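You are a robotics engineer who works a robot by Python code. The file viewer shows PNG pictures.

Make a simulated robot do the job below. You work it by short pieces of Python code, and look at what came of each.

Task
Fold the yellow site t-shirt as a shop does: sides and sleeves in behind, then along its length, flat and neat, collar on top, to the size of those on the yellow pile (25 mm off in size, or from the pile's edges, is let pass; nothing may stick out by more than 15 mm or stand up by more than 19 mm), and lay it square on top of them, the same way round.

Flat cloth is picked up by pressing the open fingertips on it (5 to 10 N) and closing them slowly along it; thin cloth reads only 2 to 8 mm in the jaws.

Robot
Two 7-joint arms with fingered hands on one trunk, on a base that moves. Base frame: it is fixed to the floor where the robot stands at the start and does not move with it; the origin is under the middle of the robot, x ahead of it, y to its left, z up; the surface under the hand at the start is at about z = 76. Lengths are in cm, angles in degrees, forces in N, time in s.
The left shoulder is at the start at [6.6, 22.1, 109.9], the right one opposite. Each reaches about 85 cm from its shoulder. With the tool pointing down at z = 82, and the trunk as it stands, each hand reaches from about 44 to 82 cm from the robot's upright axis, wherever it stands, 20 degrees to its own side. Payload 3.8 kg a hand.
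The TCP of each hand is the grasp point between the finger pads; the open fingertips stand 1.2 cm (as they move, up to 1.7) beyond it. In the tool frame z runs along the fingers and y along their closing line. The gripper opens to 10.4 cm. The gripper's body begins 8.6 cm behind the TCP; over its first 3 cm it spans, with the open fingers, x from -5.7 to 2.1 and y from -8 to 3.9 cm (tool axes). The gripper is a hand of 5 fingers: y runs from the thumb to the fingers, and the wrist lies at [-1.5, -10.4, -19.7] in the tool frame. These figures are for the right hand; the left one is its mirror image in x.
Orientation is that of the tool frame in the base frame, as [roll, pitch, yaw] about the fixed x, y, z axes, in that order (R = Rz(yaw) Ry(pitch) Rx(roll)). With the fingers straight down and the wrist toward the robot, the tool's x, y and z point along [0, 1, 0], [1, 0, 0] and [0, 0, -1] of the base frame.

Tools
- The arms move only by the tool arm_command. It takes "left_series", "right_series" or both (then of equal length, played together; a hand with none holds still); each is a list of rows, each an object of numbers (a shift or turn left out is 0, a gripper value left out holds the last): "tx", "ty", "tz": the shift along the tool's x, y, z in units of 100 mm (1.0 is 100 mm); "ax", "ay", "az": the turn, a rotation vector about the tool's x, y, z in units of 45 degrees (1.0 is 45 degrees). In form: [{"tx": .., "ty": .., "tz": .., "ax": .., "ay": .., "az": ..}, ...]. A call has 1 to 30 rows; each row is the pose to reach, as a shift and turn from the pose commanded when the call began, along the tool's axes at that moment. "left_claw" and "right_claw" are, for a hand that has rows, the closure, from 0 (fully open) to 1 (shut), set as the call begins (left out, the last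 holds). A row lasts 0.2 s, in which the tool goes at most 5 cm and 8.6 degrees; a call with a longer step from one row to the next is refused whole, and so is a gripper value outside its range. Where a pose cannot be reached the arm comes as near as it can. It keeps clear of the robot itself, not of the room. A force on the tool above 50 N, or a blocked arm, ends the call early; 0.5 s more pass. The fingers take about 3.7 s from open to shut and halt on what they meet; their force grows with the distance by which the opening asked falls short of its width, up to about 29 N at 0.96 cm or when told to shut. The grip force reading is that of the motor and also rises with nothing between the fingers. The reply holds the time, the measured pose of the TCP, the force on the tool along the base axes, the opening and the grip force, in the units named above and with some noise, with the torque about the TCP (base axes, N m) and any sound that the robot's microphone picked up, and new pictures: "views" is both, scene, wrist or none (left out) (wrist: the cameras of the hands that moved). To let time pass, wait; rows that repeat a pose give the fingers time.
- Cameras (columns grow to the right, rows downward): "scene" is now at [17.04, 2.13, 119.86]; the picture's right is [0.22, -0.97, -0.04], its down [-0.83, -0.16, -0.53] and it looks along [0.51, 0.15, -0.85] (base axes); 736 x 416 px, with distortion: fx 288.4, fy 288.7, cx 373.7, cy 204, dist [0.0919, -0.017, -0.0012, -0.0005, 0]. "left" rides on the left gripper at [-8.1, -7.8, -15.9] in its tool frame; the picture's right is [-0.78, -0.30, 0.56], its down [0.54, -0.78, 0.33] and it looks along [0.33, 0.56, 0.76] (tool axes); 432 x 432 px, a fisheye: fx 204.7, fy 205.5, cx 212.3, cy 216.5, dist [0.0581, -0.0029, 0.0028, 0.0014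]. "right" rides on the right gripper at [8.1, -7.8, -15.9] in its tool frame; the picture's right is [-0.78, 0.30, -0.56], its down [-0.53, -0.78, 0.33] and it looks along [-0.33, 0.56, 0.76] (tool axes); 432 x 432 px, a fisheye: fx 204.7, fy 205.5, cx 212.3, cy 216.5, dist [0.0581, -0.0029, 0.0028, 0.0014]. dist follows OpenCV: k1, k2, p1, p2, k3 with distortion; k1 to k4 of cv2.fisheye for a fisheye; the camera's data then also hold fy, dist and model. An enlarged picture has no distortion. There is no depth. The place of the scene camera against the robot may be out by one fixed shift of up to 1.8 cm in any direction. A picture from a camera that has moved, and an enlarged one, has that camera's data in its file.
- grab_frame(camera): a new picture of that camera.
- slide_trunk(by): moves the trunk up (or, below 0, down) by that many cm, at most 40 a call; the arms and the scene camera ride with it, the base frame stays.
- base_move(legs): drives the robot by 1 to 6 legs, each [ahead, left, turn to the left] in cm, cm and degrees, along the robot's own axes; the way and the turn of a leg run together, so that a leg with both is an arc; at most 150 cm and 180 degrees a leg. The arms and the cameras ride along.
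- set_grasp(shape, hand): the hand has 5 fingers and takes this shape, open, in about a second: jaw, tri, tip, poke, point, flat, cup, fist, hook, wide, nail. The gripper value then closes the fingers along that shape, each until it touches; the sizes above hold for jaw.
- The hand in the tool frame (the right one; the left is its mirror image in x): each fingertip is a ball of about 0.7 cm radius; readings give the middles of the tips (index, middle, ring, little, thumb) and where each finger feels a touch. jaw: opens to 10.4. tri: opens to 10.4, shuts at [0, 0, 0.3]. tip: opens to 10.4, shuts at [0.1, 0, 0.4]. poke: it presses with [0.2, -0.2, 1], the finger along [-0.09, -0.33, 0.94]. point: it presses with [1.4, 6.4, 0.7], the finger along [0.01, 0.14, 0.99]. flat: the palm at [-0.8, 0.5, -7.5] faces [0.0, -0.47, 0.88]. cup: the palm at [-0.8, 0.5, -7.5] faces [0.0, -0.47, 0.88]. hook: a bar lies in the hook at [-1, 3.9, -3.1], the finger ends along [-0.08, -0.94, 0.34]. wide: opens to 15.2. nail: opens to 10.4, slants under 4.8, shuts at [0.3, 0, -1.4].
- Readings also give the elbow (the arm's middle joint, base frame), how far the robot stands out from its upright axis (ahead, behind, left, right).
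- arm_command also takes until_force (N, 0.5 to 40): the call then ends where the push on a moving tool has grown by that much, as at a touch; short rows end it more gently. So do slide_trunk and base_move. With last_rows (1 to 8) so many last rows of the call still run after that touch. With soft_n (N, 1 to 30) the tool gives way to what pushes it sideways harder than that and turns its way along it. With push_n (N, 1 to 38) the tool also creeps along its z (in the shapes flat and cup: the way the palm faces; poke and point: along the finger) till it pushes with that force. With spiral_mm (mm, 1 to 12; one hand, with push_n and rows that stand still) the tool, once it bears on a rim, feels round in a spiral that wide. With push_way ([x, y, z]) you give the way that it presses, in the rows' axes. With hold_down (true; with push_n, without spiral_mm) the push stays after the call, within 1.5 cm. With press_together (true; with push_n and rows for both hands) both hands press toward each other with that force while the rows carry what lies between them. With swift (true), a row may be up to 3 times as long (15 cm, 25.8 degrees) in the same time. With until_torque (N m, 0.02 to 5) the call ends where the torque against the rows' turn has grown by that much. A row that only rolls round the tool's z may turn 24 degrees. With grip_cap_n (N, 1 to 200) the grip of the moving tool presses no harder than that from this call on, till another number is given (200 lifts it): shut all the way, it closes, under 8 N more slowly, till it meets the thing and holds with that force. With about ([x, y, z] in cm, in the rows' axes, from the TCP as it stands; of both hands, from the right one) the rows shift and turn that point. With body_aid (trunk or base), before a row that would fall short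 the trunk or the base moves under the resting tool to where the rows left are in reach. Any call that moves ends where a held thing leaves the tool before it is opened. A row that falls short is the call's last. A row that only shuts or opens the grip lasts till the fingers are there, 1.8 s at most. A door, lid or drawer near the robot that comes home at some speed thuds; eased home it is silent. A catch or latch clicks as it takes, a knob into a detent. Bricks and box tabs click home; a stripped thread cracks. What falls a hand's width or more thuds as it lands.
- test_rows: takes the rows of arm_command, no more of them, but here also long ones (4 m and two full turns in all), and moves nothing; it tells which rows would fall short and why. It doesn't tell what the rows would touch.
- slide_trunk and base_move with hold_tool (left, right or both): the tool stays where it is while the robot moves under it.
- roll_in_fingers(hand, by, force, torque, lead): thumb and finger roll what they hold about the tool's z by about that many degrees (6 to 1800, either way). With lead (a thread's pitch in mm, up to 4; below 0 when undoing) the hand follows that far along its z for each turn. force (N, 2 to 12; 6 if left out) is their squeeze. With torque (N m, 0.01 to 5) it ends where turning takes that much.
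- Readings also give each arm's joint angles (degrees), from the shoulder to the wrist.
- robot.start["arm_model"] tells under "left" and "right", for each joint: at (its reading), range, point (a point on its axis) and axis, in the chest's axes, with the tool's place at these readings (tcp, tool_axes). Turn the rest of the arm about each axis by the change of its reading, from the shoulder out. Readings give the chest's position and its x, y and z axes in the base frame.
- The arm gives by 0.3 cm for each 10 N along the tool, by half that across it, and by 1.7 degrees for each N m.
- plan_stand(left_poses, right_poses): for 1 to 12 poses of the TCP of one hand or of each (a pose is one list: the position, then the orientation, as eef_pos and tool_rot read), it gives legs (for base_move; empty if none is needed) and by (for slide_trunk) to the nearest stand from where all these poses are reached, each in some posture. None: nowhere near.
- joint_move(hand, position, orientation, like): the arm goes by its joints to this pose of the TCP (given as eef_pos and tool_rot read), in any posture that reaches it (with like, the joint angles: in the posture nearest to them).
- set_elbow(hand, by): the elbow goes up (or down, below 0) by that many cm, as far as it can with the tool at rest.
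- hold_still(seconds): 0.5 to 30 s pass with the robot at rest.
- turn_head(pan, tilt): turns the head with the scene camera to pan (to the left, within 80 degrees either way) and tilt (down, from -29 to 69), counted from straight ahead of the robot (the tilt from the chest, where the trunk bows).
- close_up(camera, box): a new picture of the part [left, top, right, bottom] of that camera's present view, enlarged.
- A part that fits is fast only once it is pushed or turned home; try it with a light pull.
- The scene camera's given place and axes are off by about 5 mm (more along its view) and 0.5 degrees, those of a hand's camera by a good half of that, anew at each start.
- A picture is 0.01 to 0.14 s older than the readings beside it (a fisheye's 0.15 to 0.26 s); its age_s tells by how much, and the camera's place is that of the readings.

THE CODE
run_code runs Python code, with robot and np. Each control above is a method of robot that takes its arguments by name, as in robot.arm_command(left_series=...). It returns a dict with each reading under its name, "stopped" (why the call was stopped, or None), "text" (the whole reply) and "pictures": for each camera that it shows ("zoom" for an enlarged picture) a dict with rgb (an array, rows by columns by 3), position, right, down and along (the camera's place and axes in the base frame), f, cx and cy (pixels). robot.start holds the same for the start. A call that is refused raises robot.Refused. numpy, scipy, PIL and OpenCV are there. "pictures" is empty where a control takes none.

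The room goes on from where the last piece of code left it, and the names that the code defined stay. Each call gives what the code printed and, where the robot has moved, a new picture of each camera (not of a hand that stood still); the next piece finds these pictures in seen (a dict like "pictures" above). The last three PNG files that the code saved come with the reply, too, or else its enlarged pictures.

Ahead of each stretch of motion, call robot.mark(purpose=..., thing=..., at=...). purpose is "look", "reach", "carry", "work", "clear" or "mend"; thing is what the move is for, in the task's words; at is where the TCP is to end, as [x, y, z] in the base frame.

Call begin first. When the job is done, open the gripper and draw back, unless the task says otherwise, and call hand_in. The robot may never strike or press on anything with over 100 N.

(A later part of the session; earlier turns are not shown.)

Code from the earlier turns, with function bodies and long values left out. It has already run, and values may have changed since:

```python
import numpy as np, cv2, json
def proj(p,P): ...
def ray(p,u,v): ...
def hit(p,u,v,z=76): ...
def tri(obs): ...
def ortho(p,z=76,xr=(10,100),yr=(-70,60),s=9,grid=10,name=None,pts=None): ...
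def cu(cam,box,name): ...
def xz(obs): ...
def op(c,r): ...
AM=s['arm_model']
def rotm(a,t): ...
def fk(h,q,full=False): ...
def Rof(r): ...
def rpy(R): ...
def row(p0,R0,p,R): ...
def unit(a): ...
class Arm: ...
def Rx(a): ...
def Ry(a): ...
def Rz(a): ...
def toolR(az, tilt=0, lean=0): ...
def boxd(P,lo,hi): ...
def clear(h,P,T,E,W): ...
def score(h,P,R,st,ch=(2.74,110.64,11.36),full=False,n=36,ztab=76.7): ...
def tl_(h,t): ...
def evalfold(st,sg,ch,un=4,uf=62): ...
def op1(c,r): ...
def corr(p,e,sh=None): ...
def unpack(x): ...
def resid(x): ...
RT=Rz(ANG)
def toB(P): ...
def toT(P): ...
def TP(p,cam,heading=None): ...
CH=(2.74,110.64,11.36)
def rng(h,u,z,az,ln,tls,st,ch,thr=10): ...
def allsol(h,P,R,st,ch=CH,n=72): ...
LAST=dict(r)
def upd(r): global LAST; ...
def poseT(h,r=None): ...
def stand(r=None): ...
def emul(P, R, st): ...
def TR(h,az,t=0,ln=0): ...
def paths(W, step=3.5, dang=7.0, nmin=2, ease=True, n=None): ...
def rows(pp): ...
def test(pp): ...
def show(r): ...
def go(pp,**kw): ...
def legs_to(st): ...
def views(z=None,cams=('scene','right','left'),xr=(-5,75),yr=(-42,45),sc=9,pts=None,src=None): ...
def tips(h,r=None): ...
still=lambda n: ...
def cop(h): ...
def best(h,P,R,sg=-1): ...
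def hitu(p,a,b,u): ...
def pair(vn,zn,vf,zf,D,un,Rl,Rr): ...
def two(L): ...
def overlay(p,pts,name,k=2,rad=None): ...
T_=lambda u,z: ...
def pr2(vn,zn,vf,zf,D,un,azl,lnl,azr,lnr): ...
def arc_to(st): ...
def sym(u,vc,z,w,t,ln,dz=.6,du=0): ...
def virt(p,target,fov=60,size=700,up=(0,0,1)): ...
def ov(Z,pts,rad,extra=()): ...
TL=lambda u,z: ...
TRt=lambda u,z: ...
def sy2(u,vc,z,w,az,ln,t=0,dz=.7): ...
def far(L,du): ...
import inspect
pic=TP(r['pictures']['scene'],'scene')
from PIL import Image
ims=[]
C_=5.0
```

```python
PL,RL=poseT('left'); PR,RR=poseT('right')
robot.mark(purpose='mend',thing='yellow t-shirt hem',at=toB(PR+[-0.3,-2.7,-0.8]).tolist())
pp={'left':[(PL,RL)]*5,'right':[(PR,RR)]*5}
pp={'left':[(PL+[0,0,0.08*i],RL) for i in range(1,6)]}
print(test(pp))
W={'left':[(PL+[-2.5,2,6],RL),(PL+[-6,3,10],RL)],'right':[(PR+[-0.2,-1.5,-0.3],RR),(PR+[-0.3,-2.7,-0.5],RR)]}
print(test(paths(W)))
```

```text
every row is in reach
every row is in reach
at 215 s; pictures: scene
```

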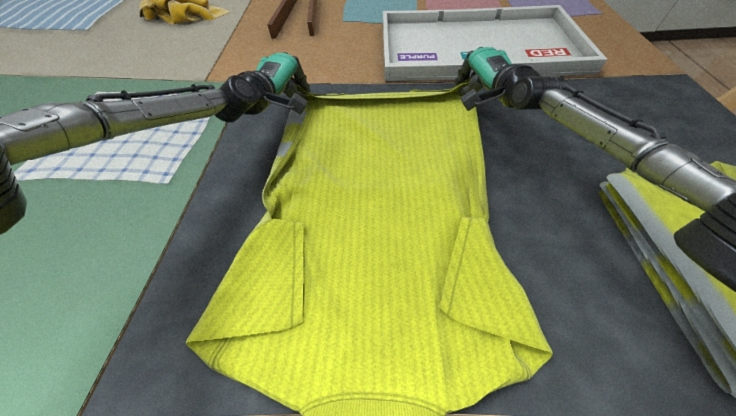

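```python
go({'left':[(PL+[0,0,0.08*i],RL) for i in range(1,7)]},left_claw=0.6)
pp=paths(W,step=2.5); assert 'every row' in test(pp)
go(pp)
```

```text
t 217.3 stopped: None stand [-19.5   6.6   0.1] chest 110.62
  left [61.52 22.9  80.4 ] z-axis [ 0.57 -0.15 -0.81] F [ 0.6 -0.  -0.1] gap 4.18 grip 0.1 q [  90.   24. -109.   46.  141.   10.  -40.]
  right [ 61.53 -14.91  80.65] z-axis [ 0.57  0.16 -0.81] F [-0.6 -0.1  0.1] gap 0.0 grip 11.1 q [ 71.  28. -63.  46.  73.  -7. -10.]
   left joints allow a turn about the tool's z of : [0.0, -10.0]
t 219.7 stopped: None stand [-19.5   6.6   0.1] chest 110.62
  left [55.5  25.74 90.14] z-axis [ 0.57 -0.15 -0.81] F [ 1.1 -0.4 -0.3] gap 4.18 grip 0.1 q [ 119.   38. -136.   81.  164.   20.  -45.]
  right [ 61.25 -17.51  80.14] z-axis [ 0.57  0.15 -0.81] F [-0.6  0.9  0. ] gap 0.0 grip 11.4 q [ 70.  29. -58.  44.  94.  -8. -35.]
   left joints allow a turn about the tool's z of : [80.0, 0.0]
   right joints allow a turn about the tool's z of : [0.0, 0.0]
at 220 s; pictures: scene, right, left
```

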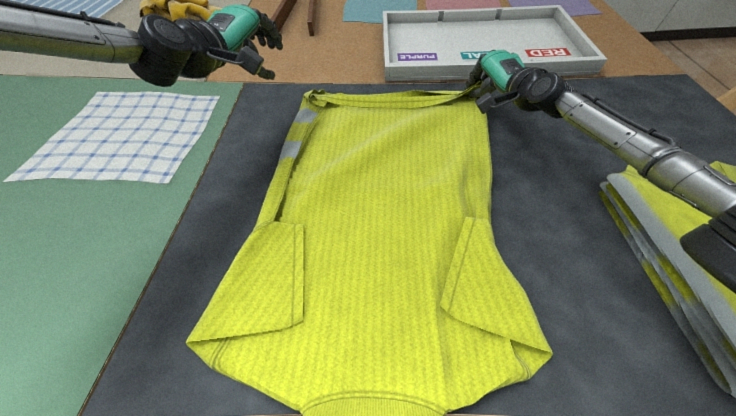

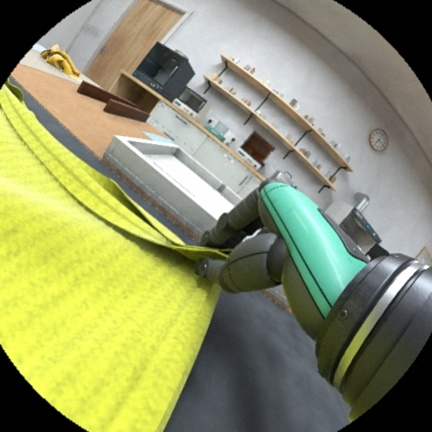

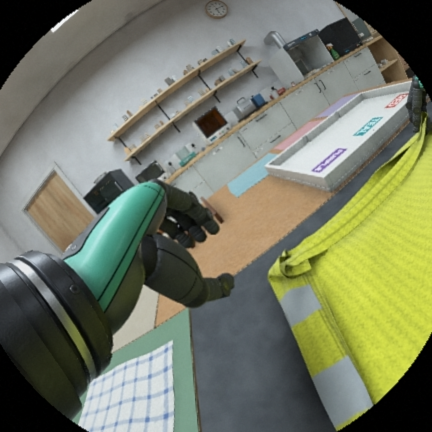

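```python
cu('scene',[280,60,520,200],'a.png')
cu('left',[240,150,430,340],'b.png')
pic=TP(robot.grab_frame(camera='scene')['pictures']['scene'],'scene')
ortho(pic,z=76.8,xr=(-5,75),yr=(-40,45),s=12,grid=5,name='o.png');
```

```text
at 220 s; pictures: a.png, b.png, o.png
```

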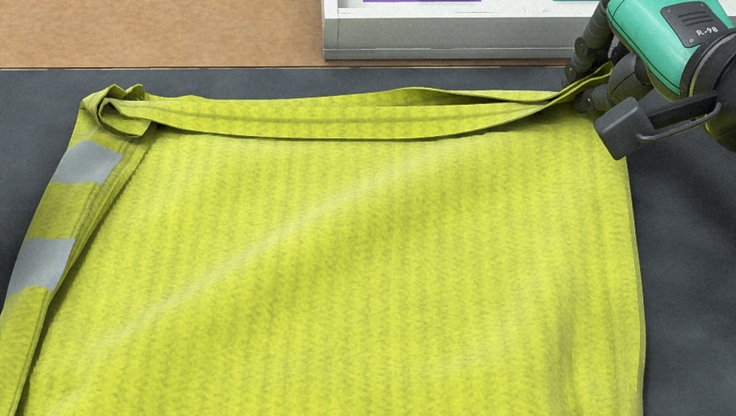

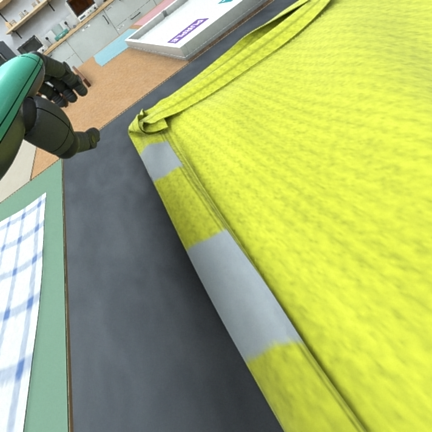

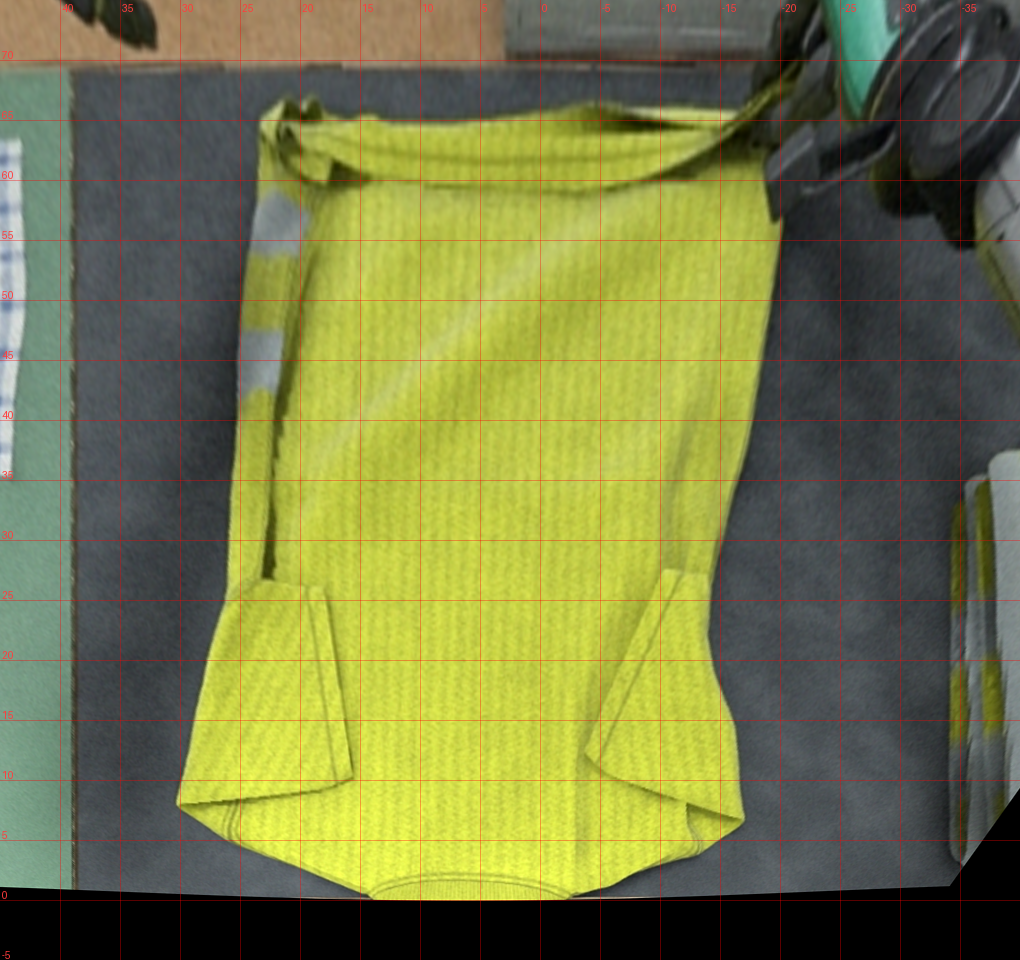

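```python
st=stand()
for az in(-12,):
    for P in[(54.5,20,76.3),(55,25,84),(57.5,29.5,88),(48,29.5,78)]:
        for ln in(0,15):
            print('L',az,ln,P,best('left',np.array(P),TR('left',az,0,ln),-1),'|',best('left',np.array(P),TR('left',az,0,ln),1))
for az,tl in((90,15),(75,12),(60,8),(15,0)):
    for P in[(54.5,-18,77),(57.5,-18.5,88),(48,-18.5,78)]:
        print('R',az,tl,P,best('right',np.array(P),TR('right',az,tl,1),-1),'|',best('right',np.array(P),TR('right',az,tl,1),1))
print(AM['right'] if isinstance(AM,dict) else AM)
```

```text
L -12 0 (54.5, 20, 76.3) [ 68.   9. -34.  46.  29. -58.   6.] E[13. 32. 96.] mg 30 cl 10.3 | [  98.   17. -116.   46.  -88.   34. -155.] E[ 16.  35. 107.] mg 17 cl 12.2
L -12 15 (54.5, 20, 76.3) [ 68.  26. -62.  64.  34. -39.  32.] E[11. 39. 96.] mg 48 cl 13.5 | [  96.   27. -113.   64. -135.   24. -116.] E[ 14.  40. 106.] mg 29 cl 14.3
L -12 0 (55, 25, 84) [ 71.  13. -27.  52.  31. -68.   1.] E[13. 34. 98.] mg 36 cl 11.6 | [ 103.   26. -107.   52.  -90.   42. -162.] E[ 15.  39. 110.] mg 10 cl 13.8
L -12 15 (55, 25, 84) [ 70.  32. -54.  70.  43. -47.  21.] E[10. 42. 98.] mg 54 cl 15.0 | [ 102.   37. -109.   70. -119.   28. -135.] E[ 12.  44. 109.] mg 37 cl 15.9
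L -12 0 (57.5, 29.5, 88) [ 80.  -1.  15.  37.  -2. -70. -21.] E[ 15.  29. 102.] mg 21 cl 10.0 | [ 86. -11.  49.  37. 149.  67. 148.] E[ 16.  25. 104.] mg 12 cl 8.7
L -12 15 (57.5, 29.5, 88) [ 67.  23. -28.  61.  38. -56.  -0.] E[11. 39. 97.] mg 45 cl 13.4 | [ 112.   34. -121.   61.  -89.   22. -156.] E[ 12.  43. 113.] mg 16 cl 15.2
L -12 0 (48, 29.5, 78) [ 70.  42. -62.  76.  55. -55.  20.] E[ 8. 46. 99.] mg 60 cl 16.8 | [ 105.   42. -117.   76. -102.   33. -147.] E[ 11.  46. 110.] mg 25 cl 17.0
L -12 15 (48, 29.5, 78) [ 43.  35. -29.  87.  34. -50.  13.] E[ 2. 44. 90.] mg 57 cl 14.7 | [  76.   52.  -81.   87. -139.   33. -136.] E[  6.  50. 102.] mg 25 cl 18.7
R 90 15 (54.5, -18, 77) None | None
R 90 15 (57.5, -18.5, 88) None | None
R 90 15 (48, -18.5, 78) [  91.   35.  -96.   41.  134.  -63. -104.] E[ 12. -30. 105.] mg 25 cl 15.7 | [ 100.   33. -119.   41.  -24.   60.   70.] E[ 13. -29. 108.] mg 25 cl 15.3
R 75 12 (54.5, -18, 77) None | None
R 75 12 (57.5, -18.5, 88) None | None
R 75 12 (48, -18.5, 78) [ 88.  41. -90.  52. 123. -54. -82.] E[ 11. -32. 105.] mg 36 cl 16.7 | [  97.   39. -109.   52.  -41.   50.   93.] E[ 11. -32. 107.] mg 36 cl 16.5
R 60 8 (54.5, -18, 77) None | None
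R 60 8 (57.5, -18.5, 88) None | None
R 60 8 (48, -18.5, 78) [ 92.  43. -96.  59. 120. -46. -61.] E[ 10. -33. 106.] mg 43 cl 17.2 | [  95.   43. -103.   59.  -55.   44.  117.] E[ 10. -33. 107.] mg 43 cl 17.1
R 15 0 (54.5, -18, 77) [  98.   30. -113.   47.  105.  -32.    1.] E[ 14. -28. 107.] mg 31 cl 14.8 | [106. -11. 136.  47.  92.  38. 114.] E[ 16. -12. 110.] mg 11 cl 8.2
R 15 0 (57.5, -18.5, 88) [ 110.   23. -124.   36.  126.  -41.  -10.] E[ 15. -25. 112.] mg 20 cl 13.1 | [111.  -8. 129.  36.  82.  48. 131.] E[ 16. -14. 113.] mg 15 cl 8.4
R 15 0 (48, -18.5, 78) [ 83.  48. -82.  75.  68. -44.  18.] E[  8. -35. 103.] mg 59 cl 18.0 | [ 109.   43. -125.   75.  -92.   27. -156.] E[ 10. -34. 111.] mg 16 cl 17.2
{'at': [107.16, 45.55, -67.66, 116.49, -109.74, 98.38, -114.3], 'range': [[-66.0, 170.0], [-23.0, 147.0], [-147.0, 147.0], [2.0, 144.0], [-164.0, 164.0], [-115.0, 115.0], [-172.0, 172.0]], 'point': [[3.97, -15.21, 0.02], [3.97, -22.12, 0.02], [9.83, -28.37, 1.83], [25.04, -41.05, 7.71], [29.23, -32.65, 13.27], [32.93, -12.62, 22.35], [37.05, -12.62, 18.71]], 'axis': [[0.0, -1.0, -0.0001], [0.2954, 0.0001, -0.9554], [0.6691, -0.7138, 0.2068], [-0.5324, -0.2662, 0.8035], [0.1656, 0.8982, 0.4073], [-0.6015, 0.4193, -0.68], [0.7491, 0.0001, -0.6625]], 'slides': [False, False, False, False, False, False, False], 'tcp': [47.11, -11.09, 5.12], 'tool_axes': [[0.0056, 1.0, 0.0065], [0.9799, -0.0068, 0.1995], [0.1995, 0.0052, -0.9799]]}
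at 220 s; pictures: none, as the robot has not moved
```

```python
for az in(30,40,50):
  for tl in (0,5):
    for P,ln in[((53.5,-18,77),1),((57,-18.5,88),20),((47,-18.5,78),10)]:
        print('R',az,tl,ln,P,best('right',np.array(P),TR('right',az,tl,ln),-1))
RLc=TR('left',-12,0,0.5)
pp=paths({'left':[((54,20,82),RLc)]}); print(test(pp))
print(robot.test_rows(**rows(pp))['text'])
```

```text
R 30 0 1 (53.5, -18, 77) [  99.   29. -118.   43.  133.  -35.  -34.] E[ 14. -27. 107.] mg 27 cl 14.6
R 30 0 20 (57, -18.5, 88) [ 98.  41. -98.  54. 125. -28. -38.] E[ 11. -32. 108.] mg 38 cl 16.7
R 30 0 10 (47, -18.5, 78) [ 78.  54. -80.  78.  86. -32. -10.] E[  5. -37. 103.] mg 62 cl 19.0
R 30 5 1 (53.5, -18, 77) [  98.   32. -113.   49.  115.  -32.  -23.] E[ 13. -29. 107.] mg 33 cl 15.1
R 30 5 20 (57, -18.5, 88) [ 98.  43. -98.  59. 111. -25. -26.] E[ 11. -33. 108.] mg 43 cl 17.1
R 30 5 10 (47, -18.5, 78) [ 78.  54. -80.  82.  74. -32.  -1.] E[  5. -37. 103.] mg 62 cl 19.1
R 40 0 1 (53.5, -18, 77) [  96.   24. -117.   30.  145.  -44.  -55.] E[ 15. -25. 106.] mg 14 cl 13.7
R 40 0 20 (57, -18.5, 88) [ 95.  35. -91.  40. 137. -42. -60.] E[ 13. -30. 107.] mg 24 cl 15.7
R 40 0 10 (47, -18.5, 78) [ 79.  52. -80.  71. 105. -36. -35.] E[  6. -37. 103.] mg 55 cl 18.7
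R 40 5 1 (53.5, -18, 77) [  99.   29. -118.   41.  137.  -36.  -48.] E[ 14. -27. 107.] mg 25 cl 14.5
R 40 5 20 (57, -18.5, 88) [ 95.  39. -91.  49. 129. -35. -54.] E[ 12. -32. 107.] mg 33 cl 16.4
R 40 5 10 (47, -18.5, 78) [ 79.  53. -80.  76.  94. -33. -28.] E[  6. -37. 103.] mg 60 cl 18.9
R 50 0 1 (53.5, -18, 77) None
R 50 0 20 (57, -18.5, 88) None
R 50 0 10 (47, -18.5, 78) [ 77.  48. -74.  63. 113. -46. -53.] E[  7. -35. 102.] mg 47 cl 18.0
R 50 5 1 (53.5, -18, 77) [  95.   23. -117.   28.  148.  -47.  -68.] E[ 15. -25. 106.] mg 12 cl 13.5
R 50 5 20 (57, -18.5, 88) [ 97.  31. -97.  31. 149. -49. -76.] E[ 14. -28. 107.] mg 15 cl 14.8
R 50 5 10 (47, -18.5, 78) [ 75.  50. -73.  69. 106. -41. -49.] E[  6. -36. 102.] mg 53 cl 18.4
left hand would fall short: row 2, 3, 4, 5, 6, 7, 8 (row 2: joint 3, 5 at its end (1 is at the shoulder); short by 0.5 cm and 2.0 degrees; another posture of the arm reaches the last pose; with body_aid the robot looks for a place from which the rows are in reach)
left hand would fall short: row 2, 3, 4, 5, 6, 7, 8 (row 2: joint 3, 5 at its end (1 is at the shoulder); short by 0.5 cm and 2.0 degrees; another posture of the arm reaches the last pose; with body_aid the robot looks for a place from which the rows are in reach)
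left fingertips at the last pose, as now bent (base frame): [[87.1, 24.3, 81.4], [87.7, 25.9, 81.5], [88.4, 27.5, 81.9], [89.0, 28.9, 83.1], [82.1, 26.8, 81.5]]
at 220 s; pictures: scene
```

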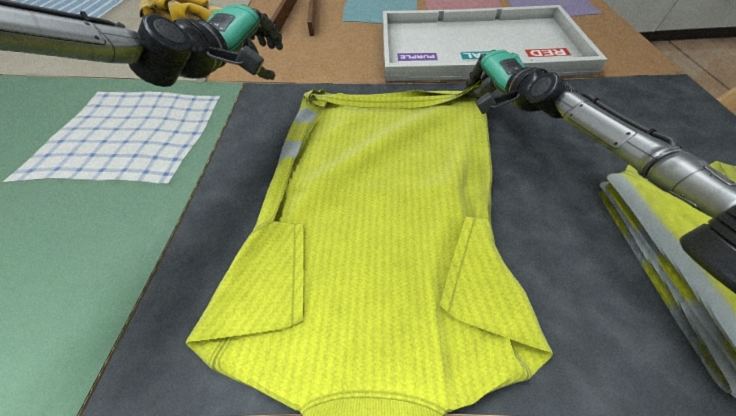

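```python
def chestT():
    C=toT(LAST['chest position']); A=RT.T@np.array(LAST['chest axes']).T; return C,A
def sweep(h,q1,n=11):
    C,A=chestT(); q0=np.array(LAST[h+'_joint angles']); sx=1 if h=='right' else -1
    for t in np.linspace(0,1,n):
        o=fk(h,q0*(1-t)+np.array(q1)*t); P=C+A@o[0]; R=A@o[1]
        pts=np.array([P+R@[x*sx,y,z] for x,y,z in[(0,-3,1),(0.6,3,1),(-4.3,3,0),(8.1,-7.8,-15.9),(-1.5,-10.4,-19.7),(-5.8,0,-8)]])
        print(round(t,1),P.round(1),R[:,2].round(2),'minz',pts[:,2].min().round(1))
print(best('left',np.array([54,20,84.]),RLc,-1))
sweep('left',[70,15,-35,55,30,-63,5])
```

```text
[ 77.  19. -52.  57.  45. -63.  16.] E[ 14.  36. 100.] mg 41 cl 12.6
0.0 [55.5 25.7 90.2] [ 0.57 -0.15 -0.81] minz 87.6
0.1 [55.  17.8 91.8] [ 0.54 -0.28 -0.8 ] minz 89.2
0.2 [53.9 11.8 93.1] [ 0.49 -0.36 -0.8 ] minz 90.5
0.3 [52.9  7.8 94.1] [ 0.45 -0.39 -0.81] minz 91.5
0.4 [52.5  5.6 94.6] [ 0.42 -0.38 -0.83] minz 92.1
0.5 [52.8  5.1 94.7] [ 0.4  -0.34 -0.85] minz 92.3
0.6 [53.8  6.3 94.2] [ 0.39 -0.27 -0.88] minz 91.9
0.7 [55.   9.  92.9] [ 0.36 -0.19 -0.91] minz 90.8
0.8 [56.  13.1 90.6] [ 0.31 -0.09 -0.95] minz 88.7
0.9 [56.2 18.2 87.3] [ 0.21 -0.01 -0.98] minz 85.7
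1.0 [55.  24.  82.9] [ 0.07  0.07 -1.  ] minz 81.7
at 220 s; pictures: none, as the robot has not moved
```

```python
robot.mark(purpose='mend',thing='left side seam of the t-shirt',at=toB(np.array([54,20.3,76.6])).tolist())
r=upd(robot.joint_move(hand='left',position=toB(np.array([54,20.3,82.])).tolist(),orientation=list(map(float,rpy(RT@RLc))),like=[72,16,-42,53,36,-61,10])); show(r)
pl=TP(robot.grab_frame(camera='left')['pictures']['left'],'left')
ortho(pl,z=76.6,xr=(40,70),yr=(8,34),s=30,grid=2,name='o.png',pts=tips('left'));
print(tips('left').round(1))
cu('scene',[250,60,400,200],'a.png');
```

```text
t 223.0 stopped: None stand [-19.5   6.6   0.1] chest 110.56
  left [53.94 20.26 81.98] z-axis [ 0. -0. -1.] F [ 0.5 -0.3  0.3] gap 4.18 grip 0.0 q [ 72.  14. -40.  53.  36. -64.  10.]
  right [ 61.27 -17.51  80.11] z-axis [ 0.57  0.15 -0.81] F [-1.   0.5  0.1] gap 0.0 grip 10.9 q [ 70.  29. -59.  44.  94.  -8. -34.]
[[56.5 19.1 81.6]
 [56.9 20.8 81.7]
 [57.3 22.4 82. ]
 [57.8 23.8 83.2]
 [51.2 20.9 81.6]]
at 223 s; pictures: scene, left, o.png, a.png
```

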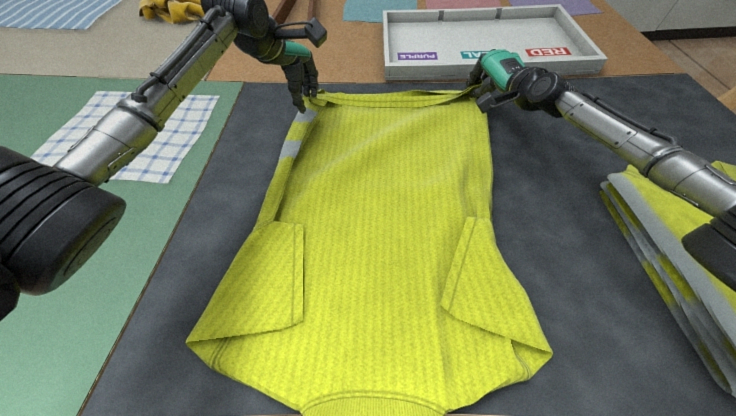

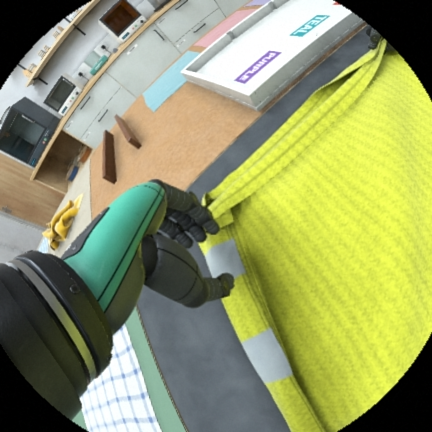

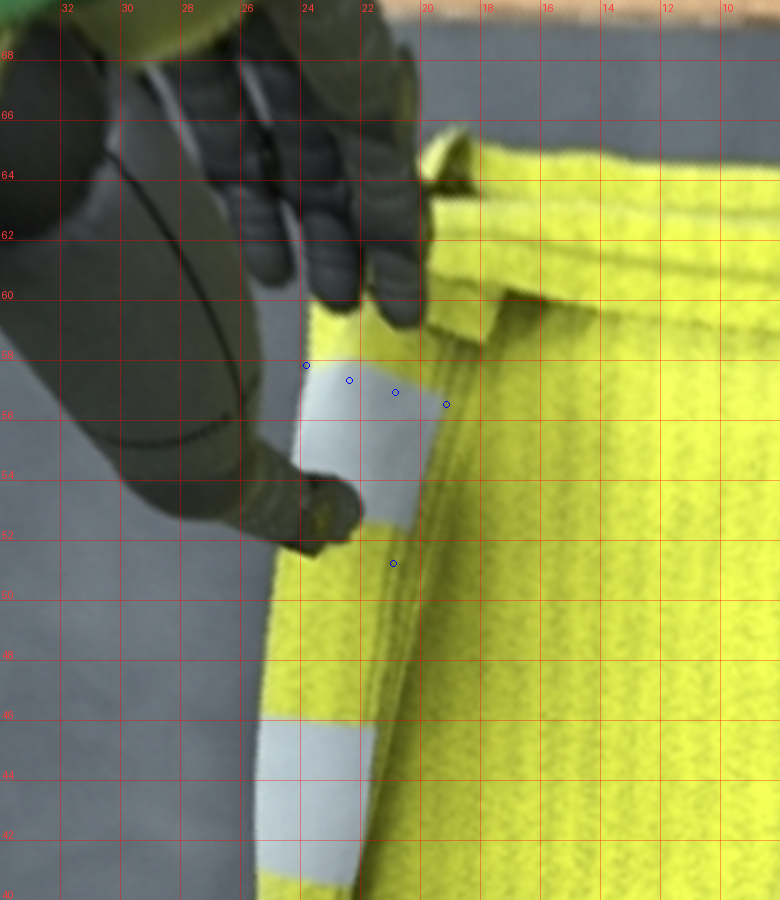

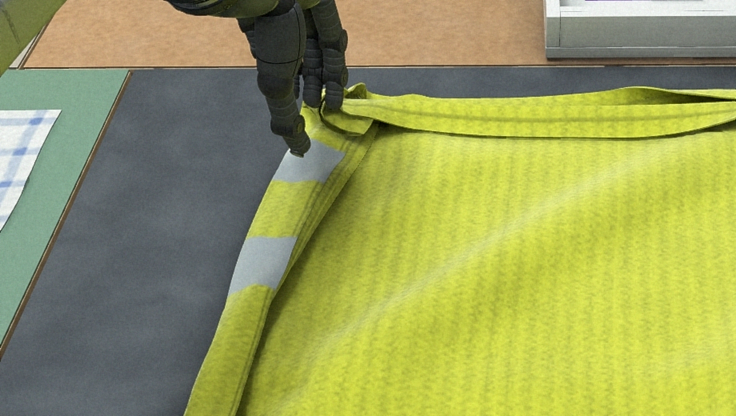

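```python
RLc=TR('left',-13,0,0.5)
P=np.array([53.2,20.8,78.0])
pp=paths({'left':[(P,RLc)]},step=1.5); assert 'every row' in test(pp)
go(pp,left_claw=0.5)
r=go({'left':[(P,RLc)]*6},push_n=5); print(r['text'][-600:] if 0 else '', cop('left'), tips('left').round(1))
```

```text
t 224.6 stopped: None stand [-19.5   6.6   0.1] chest 110.57
  left [53.28 20.8  78.06] z-axis [ 0.02 -0.   -1.  ] F [ 0.2 -0.2  0.5] gap 5.17 grip 0.1 q [ 68.  15. -40.  54.  35. -60.   9.]
  right [ 61.26 -17.52  80.14] z-axis [ 0.57  0.15 -0.81] F [-0.9  0.4 -0.1] gap 0.0 grip 11.5 q [ 70.  29. -59.  44.  94.  -8. -34.]
   left joints allow a turn about the tool's z of : [30.0, -60.0]
t 226.0 stopped: None stand [-19.5   6.6   0.1] chest 110.61
  left [53.22 20.8  77.45] z-axis [ 0.01 -0.   -1.  ] F [0.4 0.2 3.7] gap 5.17 grip 0.1 q [ 68.  14. -40.  52.  35. -59.   9.]
  right [ 61.22 -17.52  80.17] z-axis [ 0.57  0.15 -0.81] F [-0.5  0.6 -0.1] gap 0.0 grip 11.2 q [ 70.  29. -59.  44.  94.  -8. -34.]
   left_mean force : [0.58, -0.23, 1.51]
   right_mean force : [-0.78, 0.57, -0.07]
   left joints allow a turn about the tool's z of : [30.0, -60.0]
 [-3.2  1.5] [[56.3 19.5 77.1]
 [56.7 21.2 77.1]
 [57.1 22.8 77.5]
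 [57.6 24.3 78.8]
 [49.9 21.6 77.1]]
at 226 s; pictures: scene, left
```

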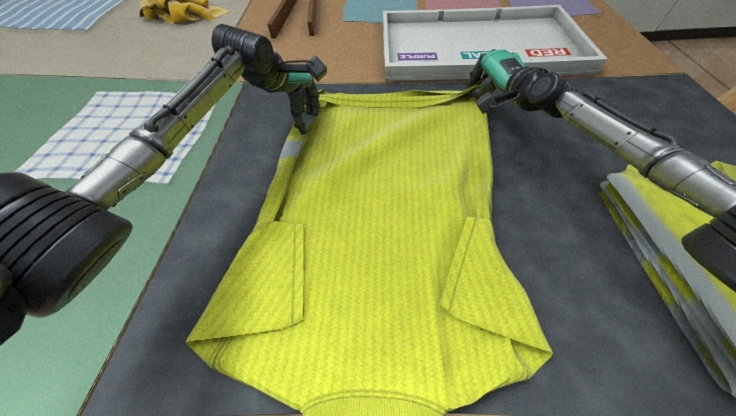

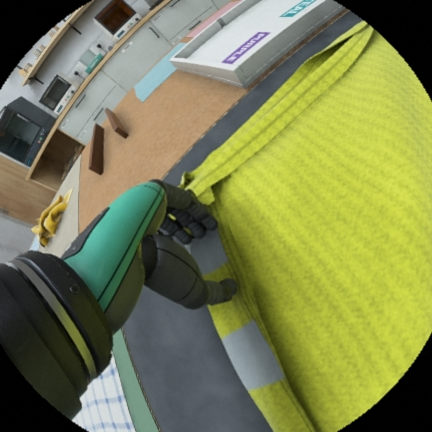

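```python
RLc=TR('left',-13,0,-1.8)
P=np.array([53.2,20.8,77.4])
r=go({'left':[(P,RLc)]*4},push_n=6); print(cop('left'), tips('left').round(2)); print([l for l in r['text'].split('\n') if 'touch' in l or 'feel' in l])
```

```text
t 227.3 stopped: None stand [-19.5   6.6   0.1] chest 110.6
  left [53.27 20.85 77.46] z-axis [-0.02  0.01 -1.  ] F [0.8 0.1 5.3] gap 5.19 grip 0.1 q [ 70.  13. -41.  49.  36. -60.   7.]
  right [ 61.2  -17.51  80.17] z-axis [ 0.57  0.15 -0.81] F [-0.7  0.2 -0.1] gap 0.0 grip 11.0 q [ 70.  29. -59.  44.  94.  -8. -34.]
   left_mean force : [0.87, 0.42, 5.69]
   right_mean force : [-0.73, 0.53, -0.07]
   left joints allow a turn about the tool's z of : [30.0, -60.0]
[ 1.9 -0.1] [[56.31 19.54 76.96]
 [56.72 21.23 76.96]
 [57.11 22.88 77.36]
 [57.67 24.29 78.66]
 [49.95 21.7  77.22]]
[]
at 227 s; pictures: scene
```

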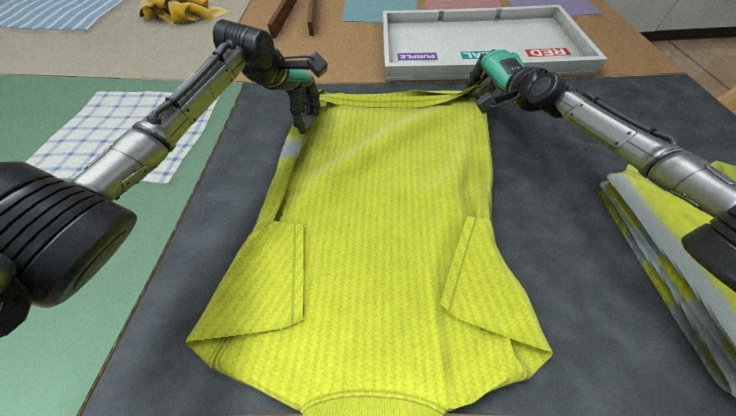

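```python
RLc=TR('left',-13,0,-1.0)
P=np.array([53.25,20.85,77.45])
r=go({'left':[(P,RLc)]*16},push_n=6,left_claw=1,grip_cap_n=6); print(cop('left'), tips('left').round(2)); print([l for l in r['text'].split('\n') if 'touch' in l or 'feel' in l])
cu('left',[130,160,290,320],'a.png'); cu('scene',[250,60,400,200],'b.png');
```

```text
t 230.7 stopped: None stand [-19.5   6.6   0.1] chest 110.6
  left [53.24 20.74 77.49] z-axis [-0.02  0.   -1.  ] F [ 1.3 -0.7  6.3] gap 0.0 grip 6.0 q [ 69.  13. -40.  50.  36. -60.   7.]
  right [ 61.21 -17.53  80.19] z-axis [ 0.57  0.15 -0.81] F [-0.6  0.5  0. ] gap 0.0 grip 11.3 q [ 70.  29. -59.  44.  94.  -8. -34.]
   left_mean force : [1.85, -0.79, 6.02]
   right_mean force : [-0.67, 0.56, -0.08]
   left joints allow a turn about the tool's z of : [30.0, -60.0]
[-0.7  0.5] [[53.76 20.02 76.96]
 [54.07 21.69 77.11]
 [53.7  23.48 77.5 ]
 [54.42 24.81 78.65]
 [52.13 21.02 77.08]]
[]
at 231 s; pictures: scene, left, a.png, b.png
```

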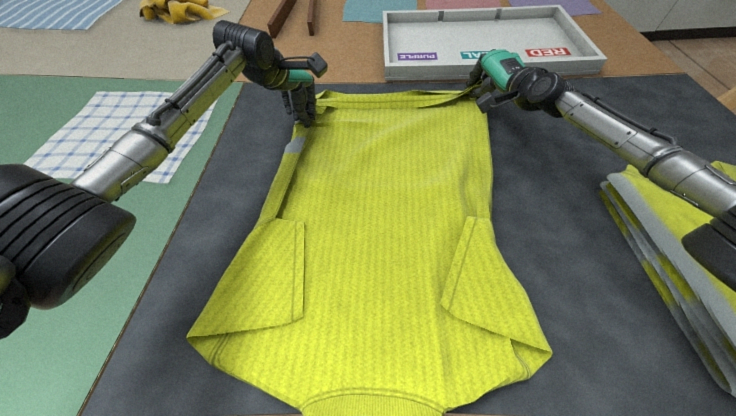

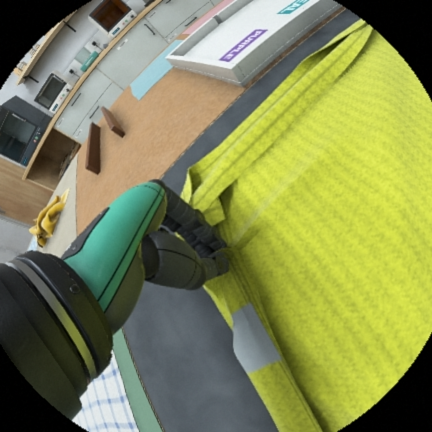

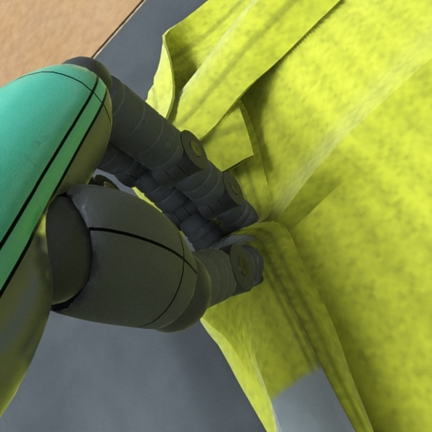

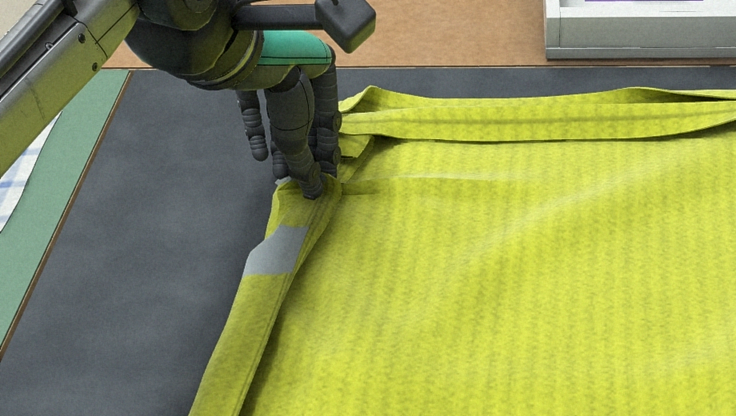

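```python
RL1=TR('left',-8,0,5)
pp=paths({'left':[((53.3,21.5,80),RLc),((53.5,24.5,82.5),RL1)]},step=1.2); assert 'every row' in test(pp)
go(pp,grip_cap_n=10)
cu('left',[120,140,320,340],'a.png'); cu('scene',[230,60,400,220],'b.png');
```

```text
t 232.6 stopped: None stand [-19.5   6.6   0.1] chest 110.6
  left [53.42 24.5  82.03] z-axis [ 0.08 -0.01 -1.  ] F [ 0.4 -2.6 -0.4] gap 0.0 grip 10.0 q [ 66.  20. -38.  63.  33. -62.  14.]
  right [ 61.25 -17.47  80.15] z-axis [ 0.57  0.15 -0.81] F [-0.8  1.8  0.1] gap 0.0 grip 11.0 q [ 70.  29. -59.  44.  94.  -8. -34.]
   left joints allow a turn about the tool's z of : [50.0, -70.0]
at 233 s; pictures: scene, left, a.png, b.png
```

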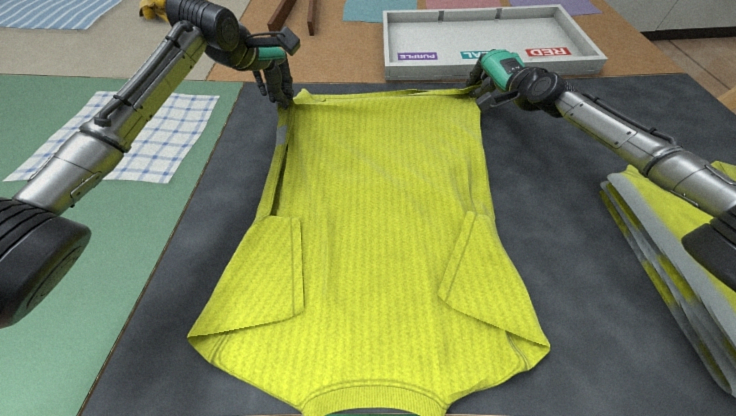

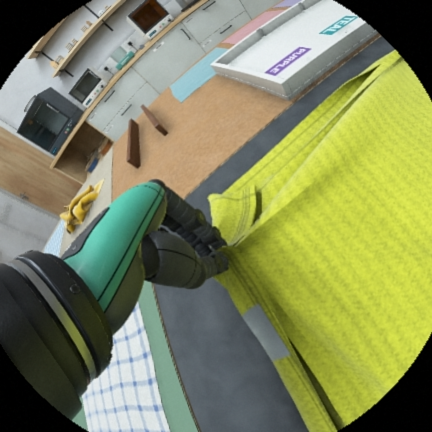

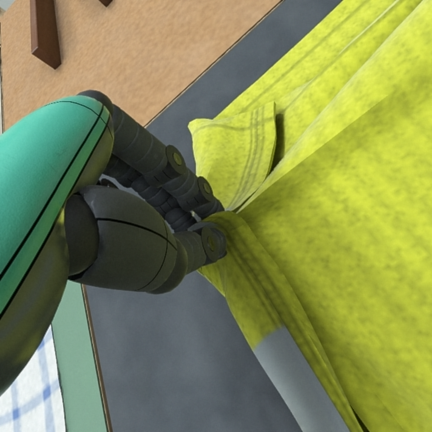

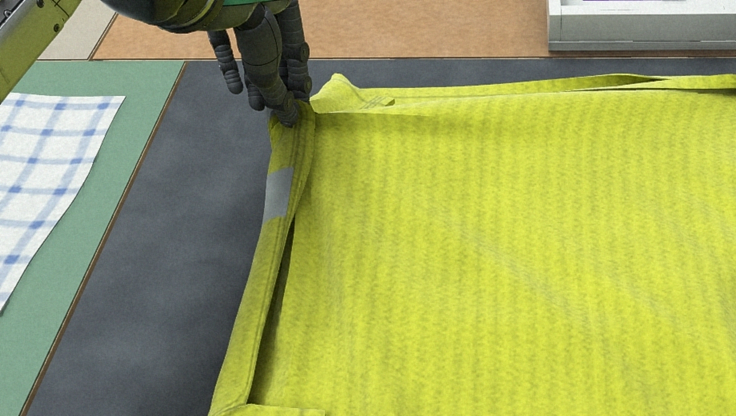

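```python
P,R=poseT('left')
pp={'left':[(P+[0,0.4*i,0.05*i],R) for i in range(1,9)]}; assert 'every row' in test(pp)
r=go(pp,grip_cap_n=2.5,until_force=3)
cu('left',[120,140,320,340],'a.png'); cu('scene',[230,60,400,220],'b.png');
```

```text
t 235.4 stopped: None stand [-19.5   6.6   0.1] chest 110.6
  left [53.5  27.71 82.45] z-axis [ 0.08 -0.01 -1.  ] F [ 0.5 -3.1 -0.5] gap 0.0 grip 3.2 q [ 66.  23. -36.  63.  36. -62.  10.]
  right [ 61.25 -17.48  80.13] z-axis [ 0.57  0.15 -0.81] F [-0.8  2.1  0. ] gap 0.0 grip 10.7 q [ 70.  29. -59.  44.  94.  -8. -34.]
   left joints allow a turn about the tool's z of : [40.0, -80.0]
at 236 s; pictures: scene, left, a.png, b.png
```

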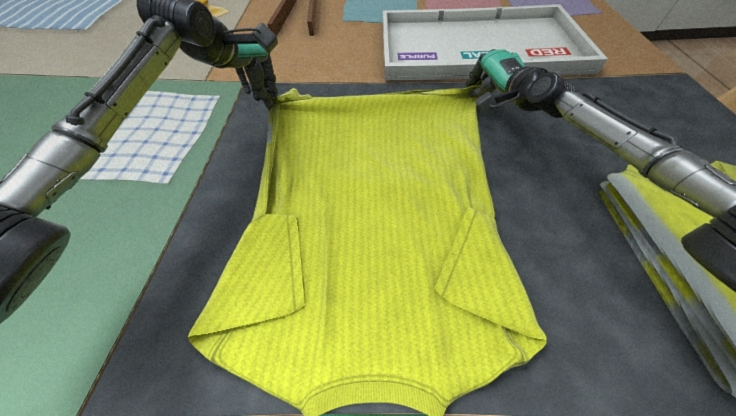

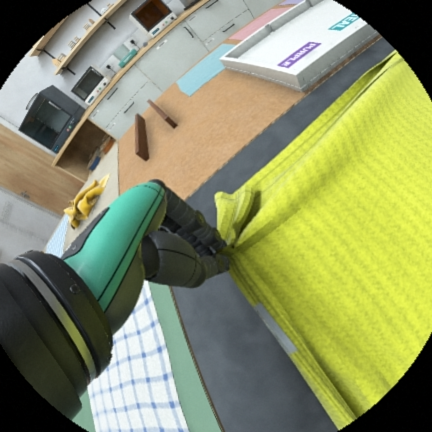

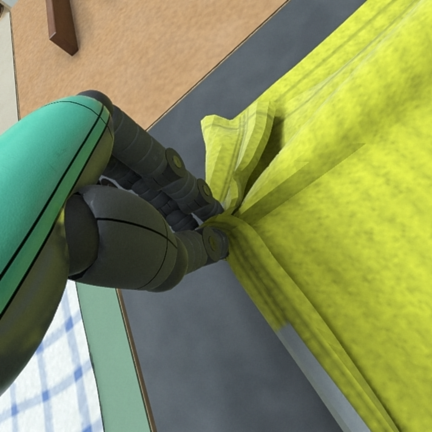

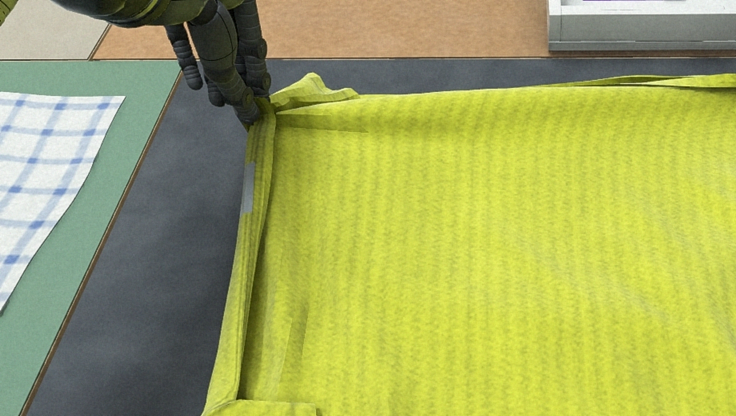

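```python
P,R=poseT('left')
pp={'left':[(P+[0,0.4*i,0.0],R) for i in range(1,8)]}; assert 'every row' in test(pp)
r=go(pp,until_force=2)
cu('left',[120,140,320,340],'a.png'); cu('scene',[230,60,400,220],'b.png'); cu('right',[100,140,300,340],'c.png');
```

```text
t 237.7 stopped: None stand [-19.5   6.6   0.1] chest 110.6
  left [53.5  30.56 82.41] z-axis [ 0.08 -0.01 -1.  ] F [ 0.2 -2.4 -0.2] gap 0.0 grip 2.7 q [ 66.  25. -34.  62.  38. -62.   7.]
  right [ 61.25 -17.49  80.13] z-axis [ 0.57  0.15 -0.81] F [-0.9  1.3  0. ] gap 0.0 grip 10.8 q [ 70.  29. -59.  44.  94.  -8. -34.]
   left joints allow a turn about the tool's z of : [40.0, -80.0]
at 238 s; pictures: scene, left, a.png, b.png, c.png
```

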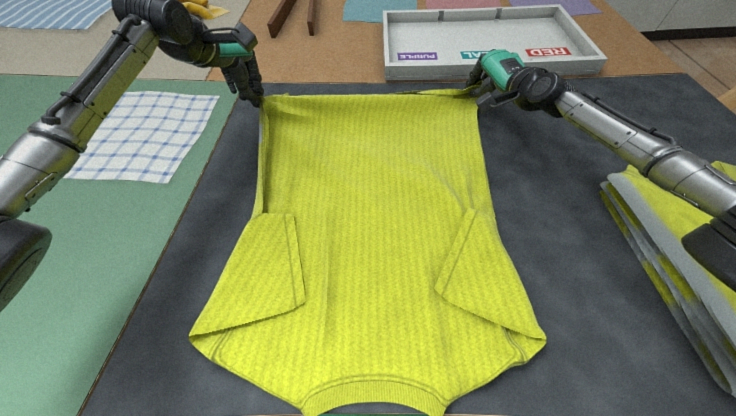

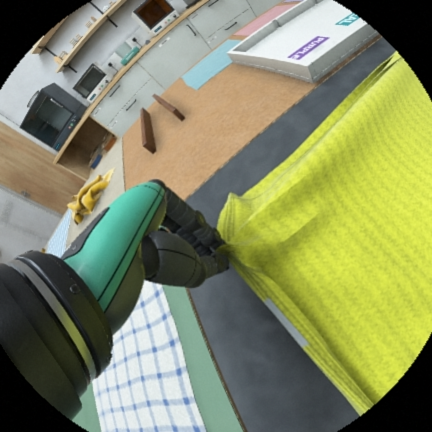

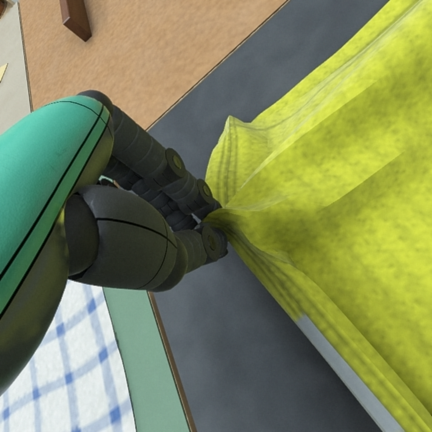

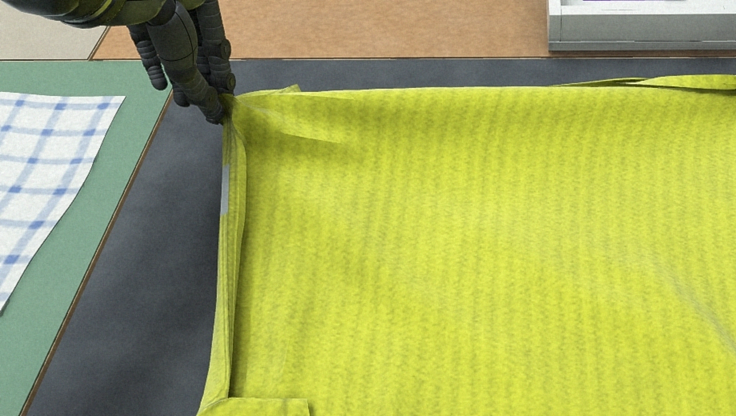

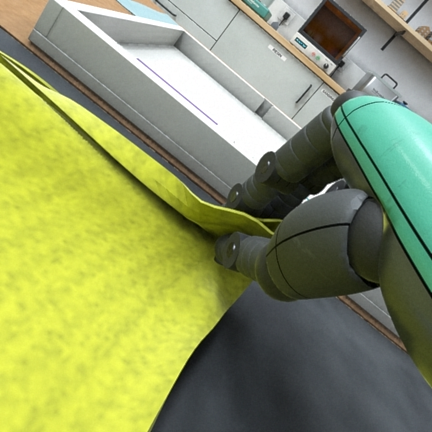

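```python
RL2=TR('left',-8,0,-1); 
for u,ln in((59.8,12),(59.3,8),(58.8,4)):
    RR2=TR('right',12,0,ln)
    W={'left':[((51,30.0,80.2),TR('left',-8,0,2)),((47.5,29.6,77.6),RL2)],'right':[((60.7,-17.6,79.4),TR('right',14,0,(36+ln)/2)),((u,-17.6,78.3),RR2)]}
    pp=paths(W,step=1.6,dang=4); print(u,ln,len(pp['left']),test(pp),[round(float(np.linalg.norm(a[0]-b[0])),1) for a,b in zip(pp['left'],pp['right'])])
```

```text
59.8 12 9 every row is in reach [48.7, 48.7, 48.6, 48.6, 48.6, 48.6, 48.7, 48.7, 48.8]
59.3 8 10 every row is in reach [48.7, 48.7, 48.6, 48.6, 48.6, 48.6, 48.6, 48.6, 48.6, 48.7]
58.8 4 11 every row is in reach [48.7, 48.7, 48.6, 48.6, 48.6, 48.6, 48.6, 48.5, 48.5, 48.5, 48.5]
at 238 s; pictures: scene
```

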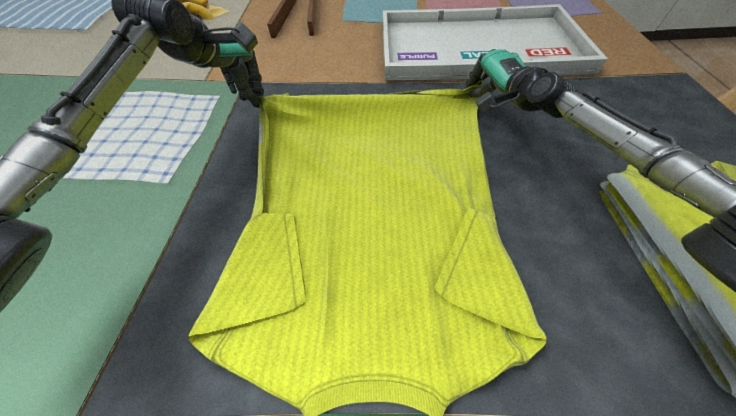

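```python
u,ln=59.3,8; RR2=TR('right',12,0,ln)
W={'left':[((51,30.0,80.2),TR('left',-8,0,2)),((47.5,29.6,77.6),RL2)],'right':[((60.7,-17.6,79.4),TR('right',14,0,(36+ln)/2)),((u,-17.6,78.3),RR2)]}
pp=paths(W,step=1.6,dang=4); assert 'every row' in test(pp)
robot.mark(purpose='mend',thing='yellow t-shirt hem',at=toB(np.array([u,-17.6,78.3])).tolist())
go(pp,grip_cap_n=7)
cu('scene',[230,60,520,224],'b.png');
```

```text
t 240.4 stopped: None stand [-19.5   6.6   0.1] chest 110.7
  left [47.51 29.54 77.8 ] z-axis [-0.01 -0.01 -1.  ] F [ 2.6 -1.1  3. ] gap 0.0 grip 7.0 q [ 56.  30. -34.  75.  37. -66.  14.]
  right [ 59.29 -17.59  78.41] z-axis [ 0.14  0.03 -0.99] F [-0.7  1.4  0.3] gap 0.0 grip 7.0 q [ 85.  19. -74.  24.  83. -36. -11.]
   left joints allow a turn about the tool's z of : [60.0, -100.0]
   right joints allow a turn about the tool's z of : [0.0, 0.0]
at 241 s; pictures: scene, right, left, b.png
```

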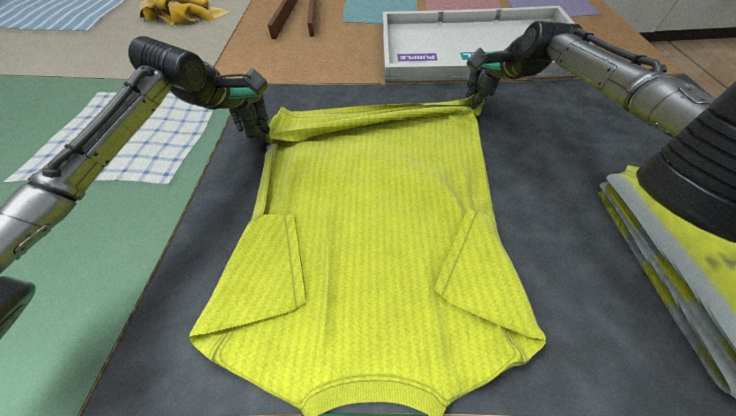

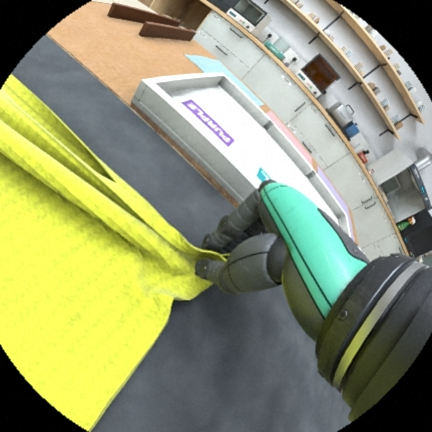

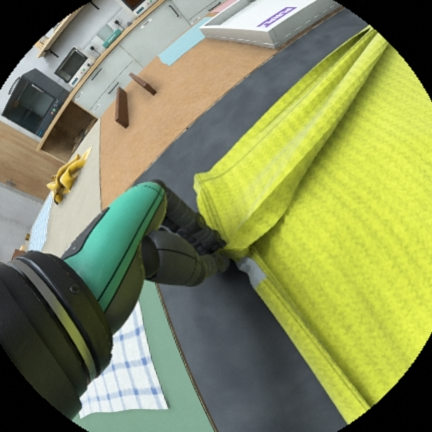

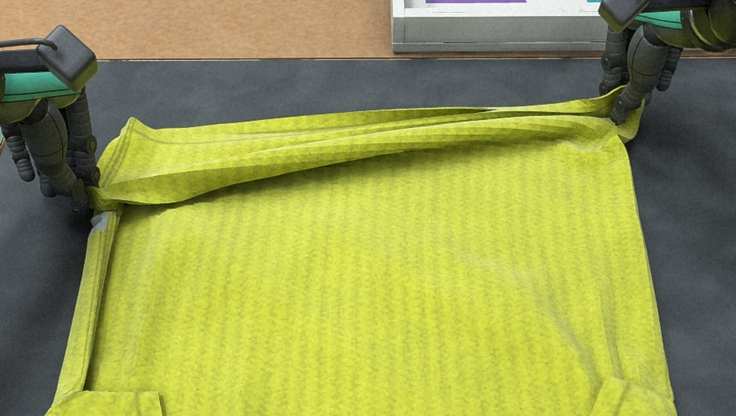

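```python
pic=TP(robot.grab_frame(camera='scene')['pictures']['scene'],'scene')
ortho(pic,z=76.8,xr=(-5,75),yr=(-40,45),s=12,grid=5,name='o.png');
pl=TP(robot.grab_frame(camera='left')['pictures']['left'],'left')
ortho(pl,z=76.3,xr=(25,70),yr=(-5,36),s=20,grid=5,name='l.png',pts=tips('left'));
pr=TP(robot.grab_frame(camera='right')['pictures']['right'],'right')
ortho(pr,z=76.7,xr=(35,72),yr=(-28,12),s=20,grid=5,name='r.png',pts=tips('right'));
```

```text
at 241 s; pictures: o.png, l.png, r.png
```

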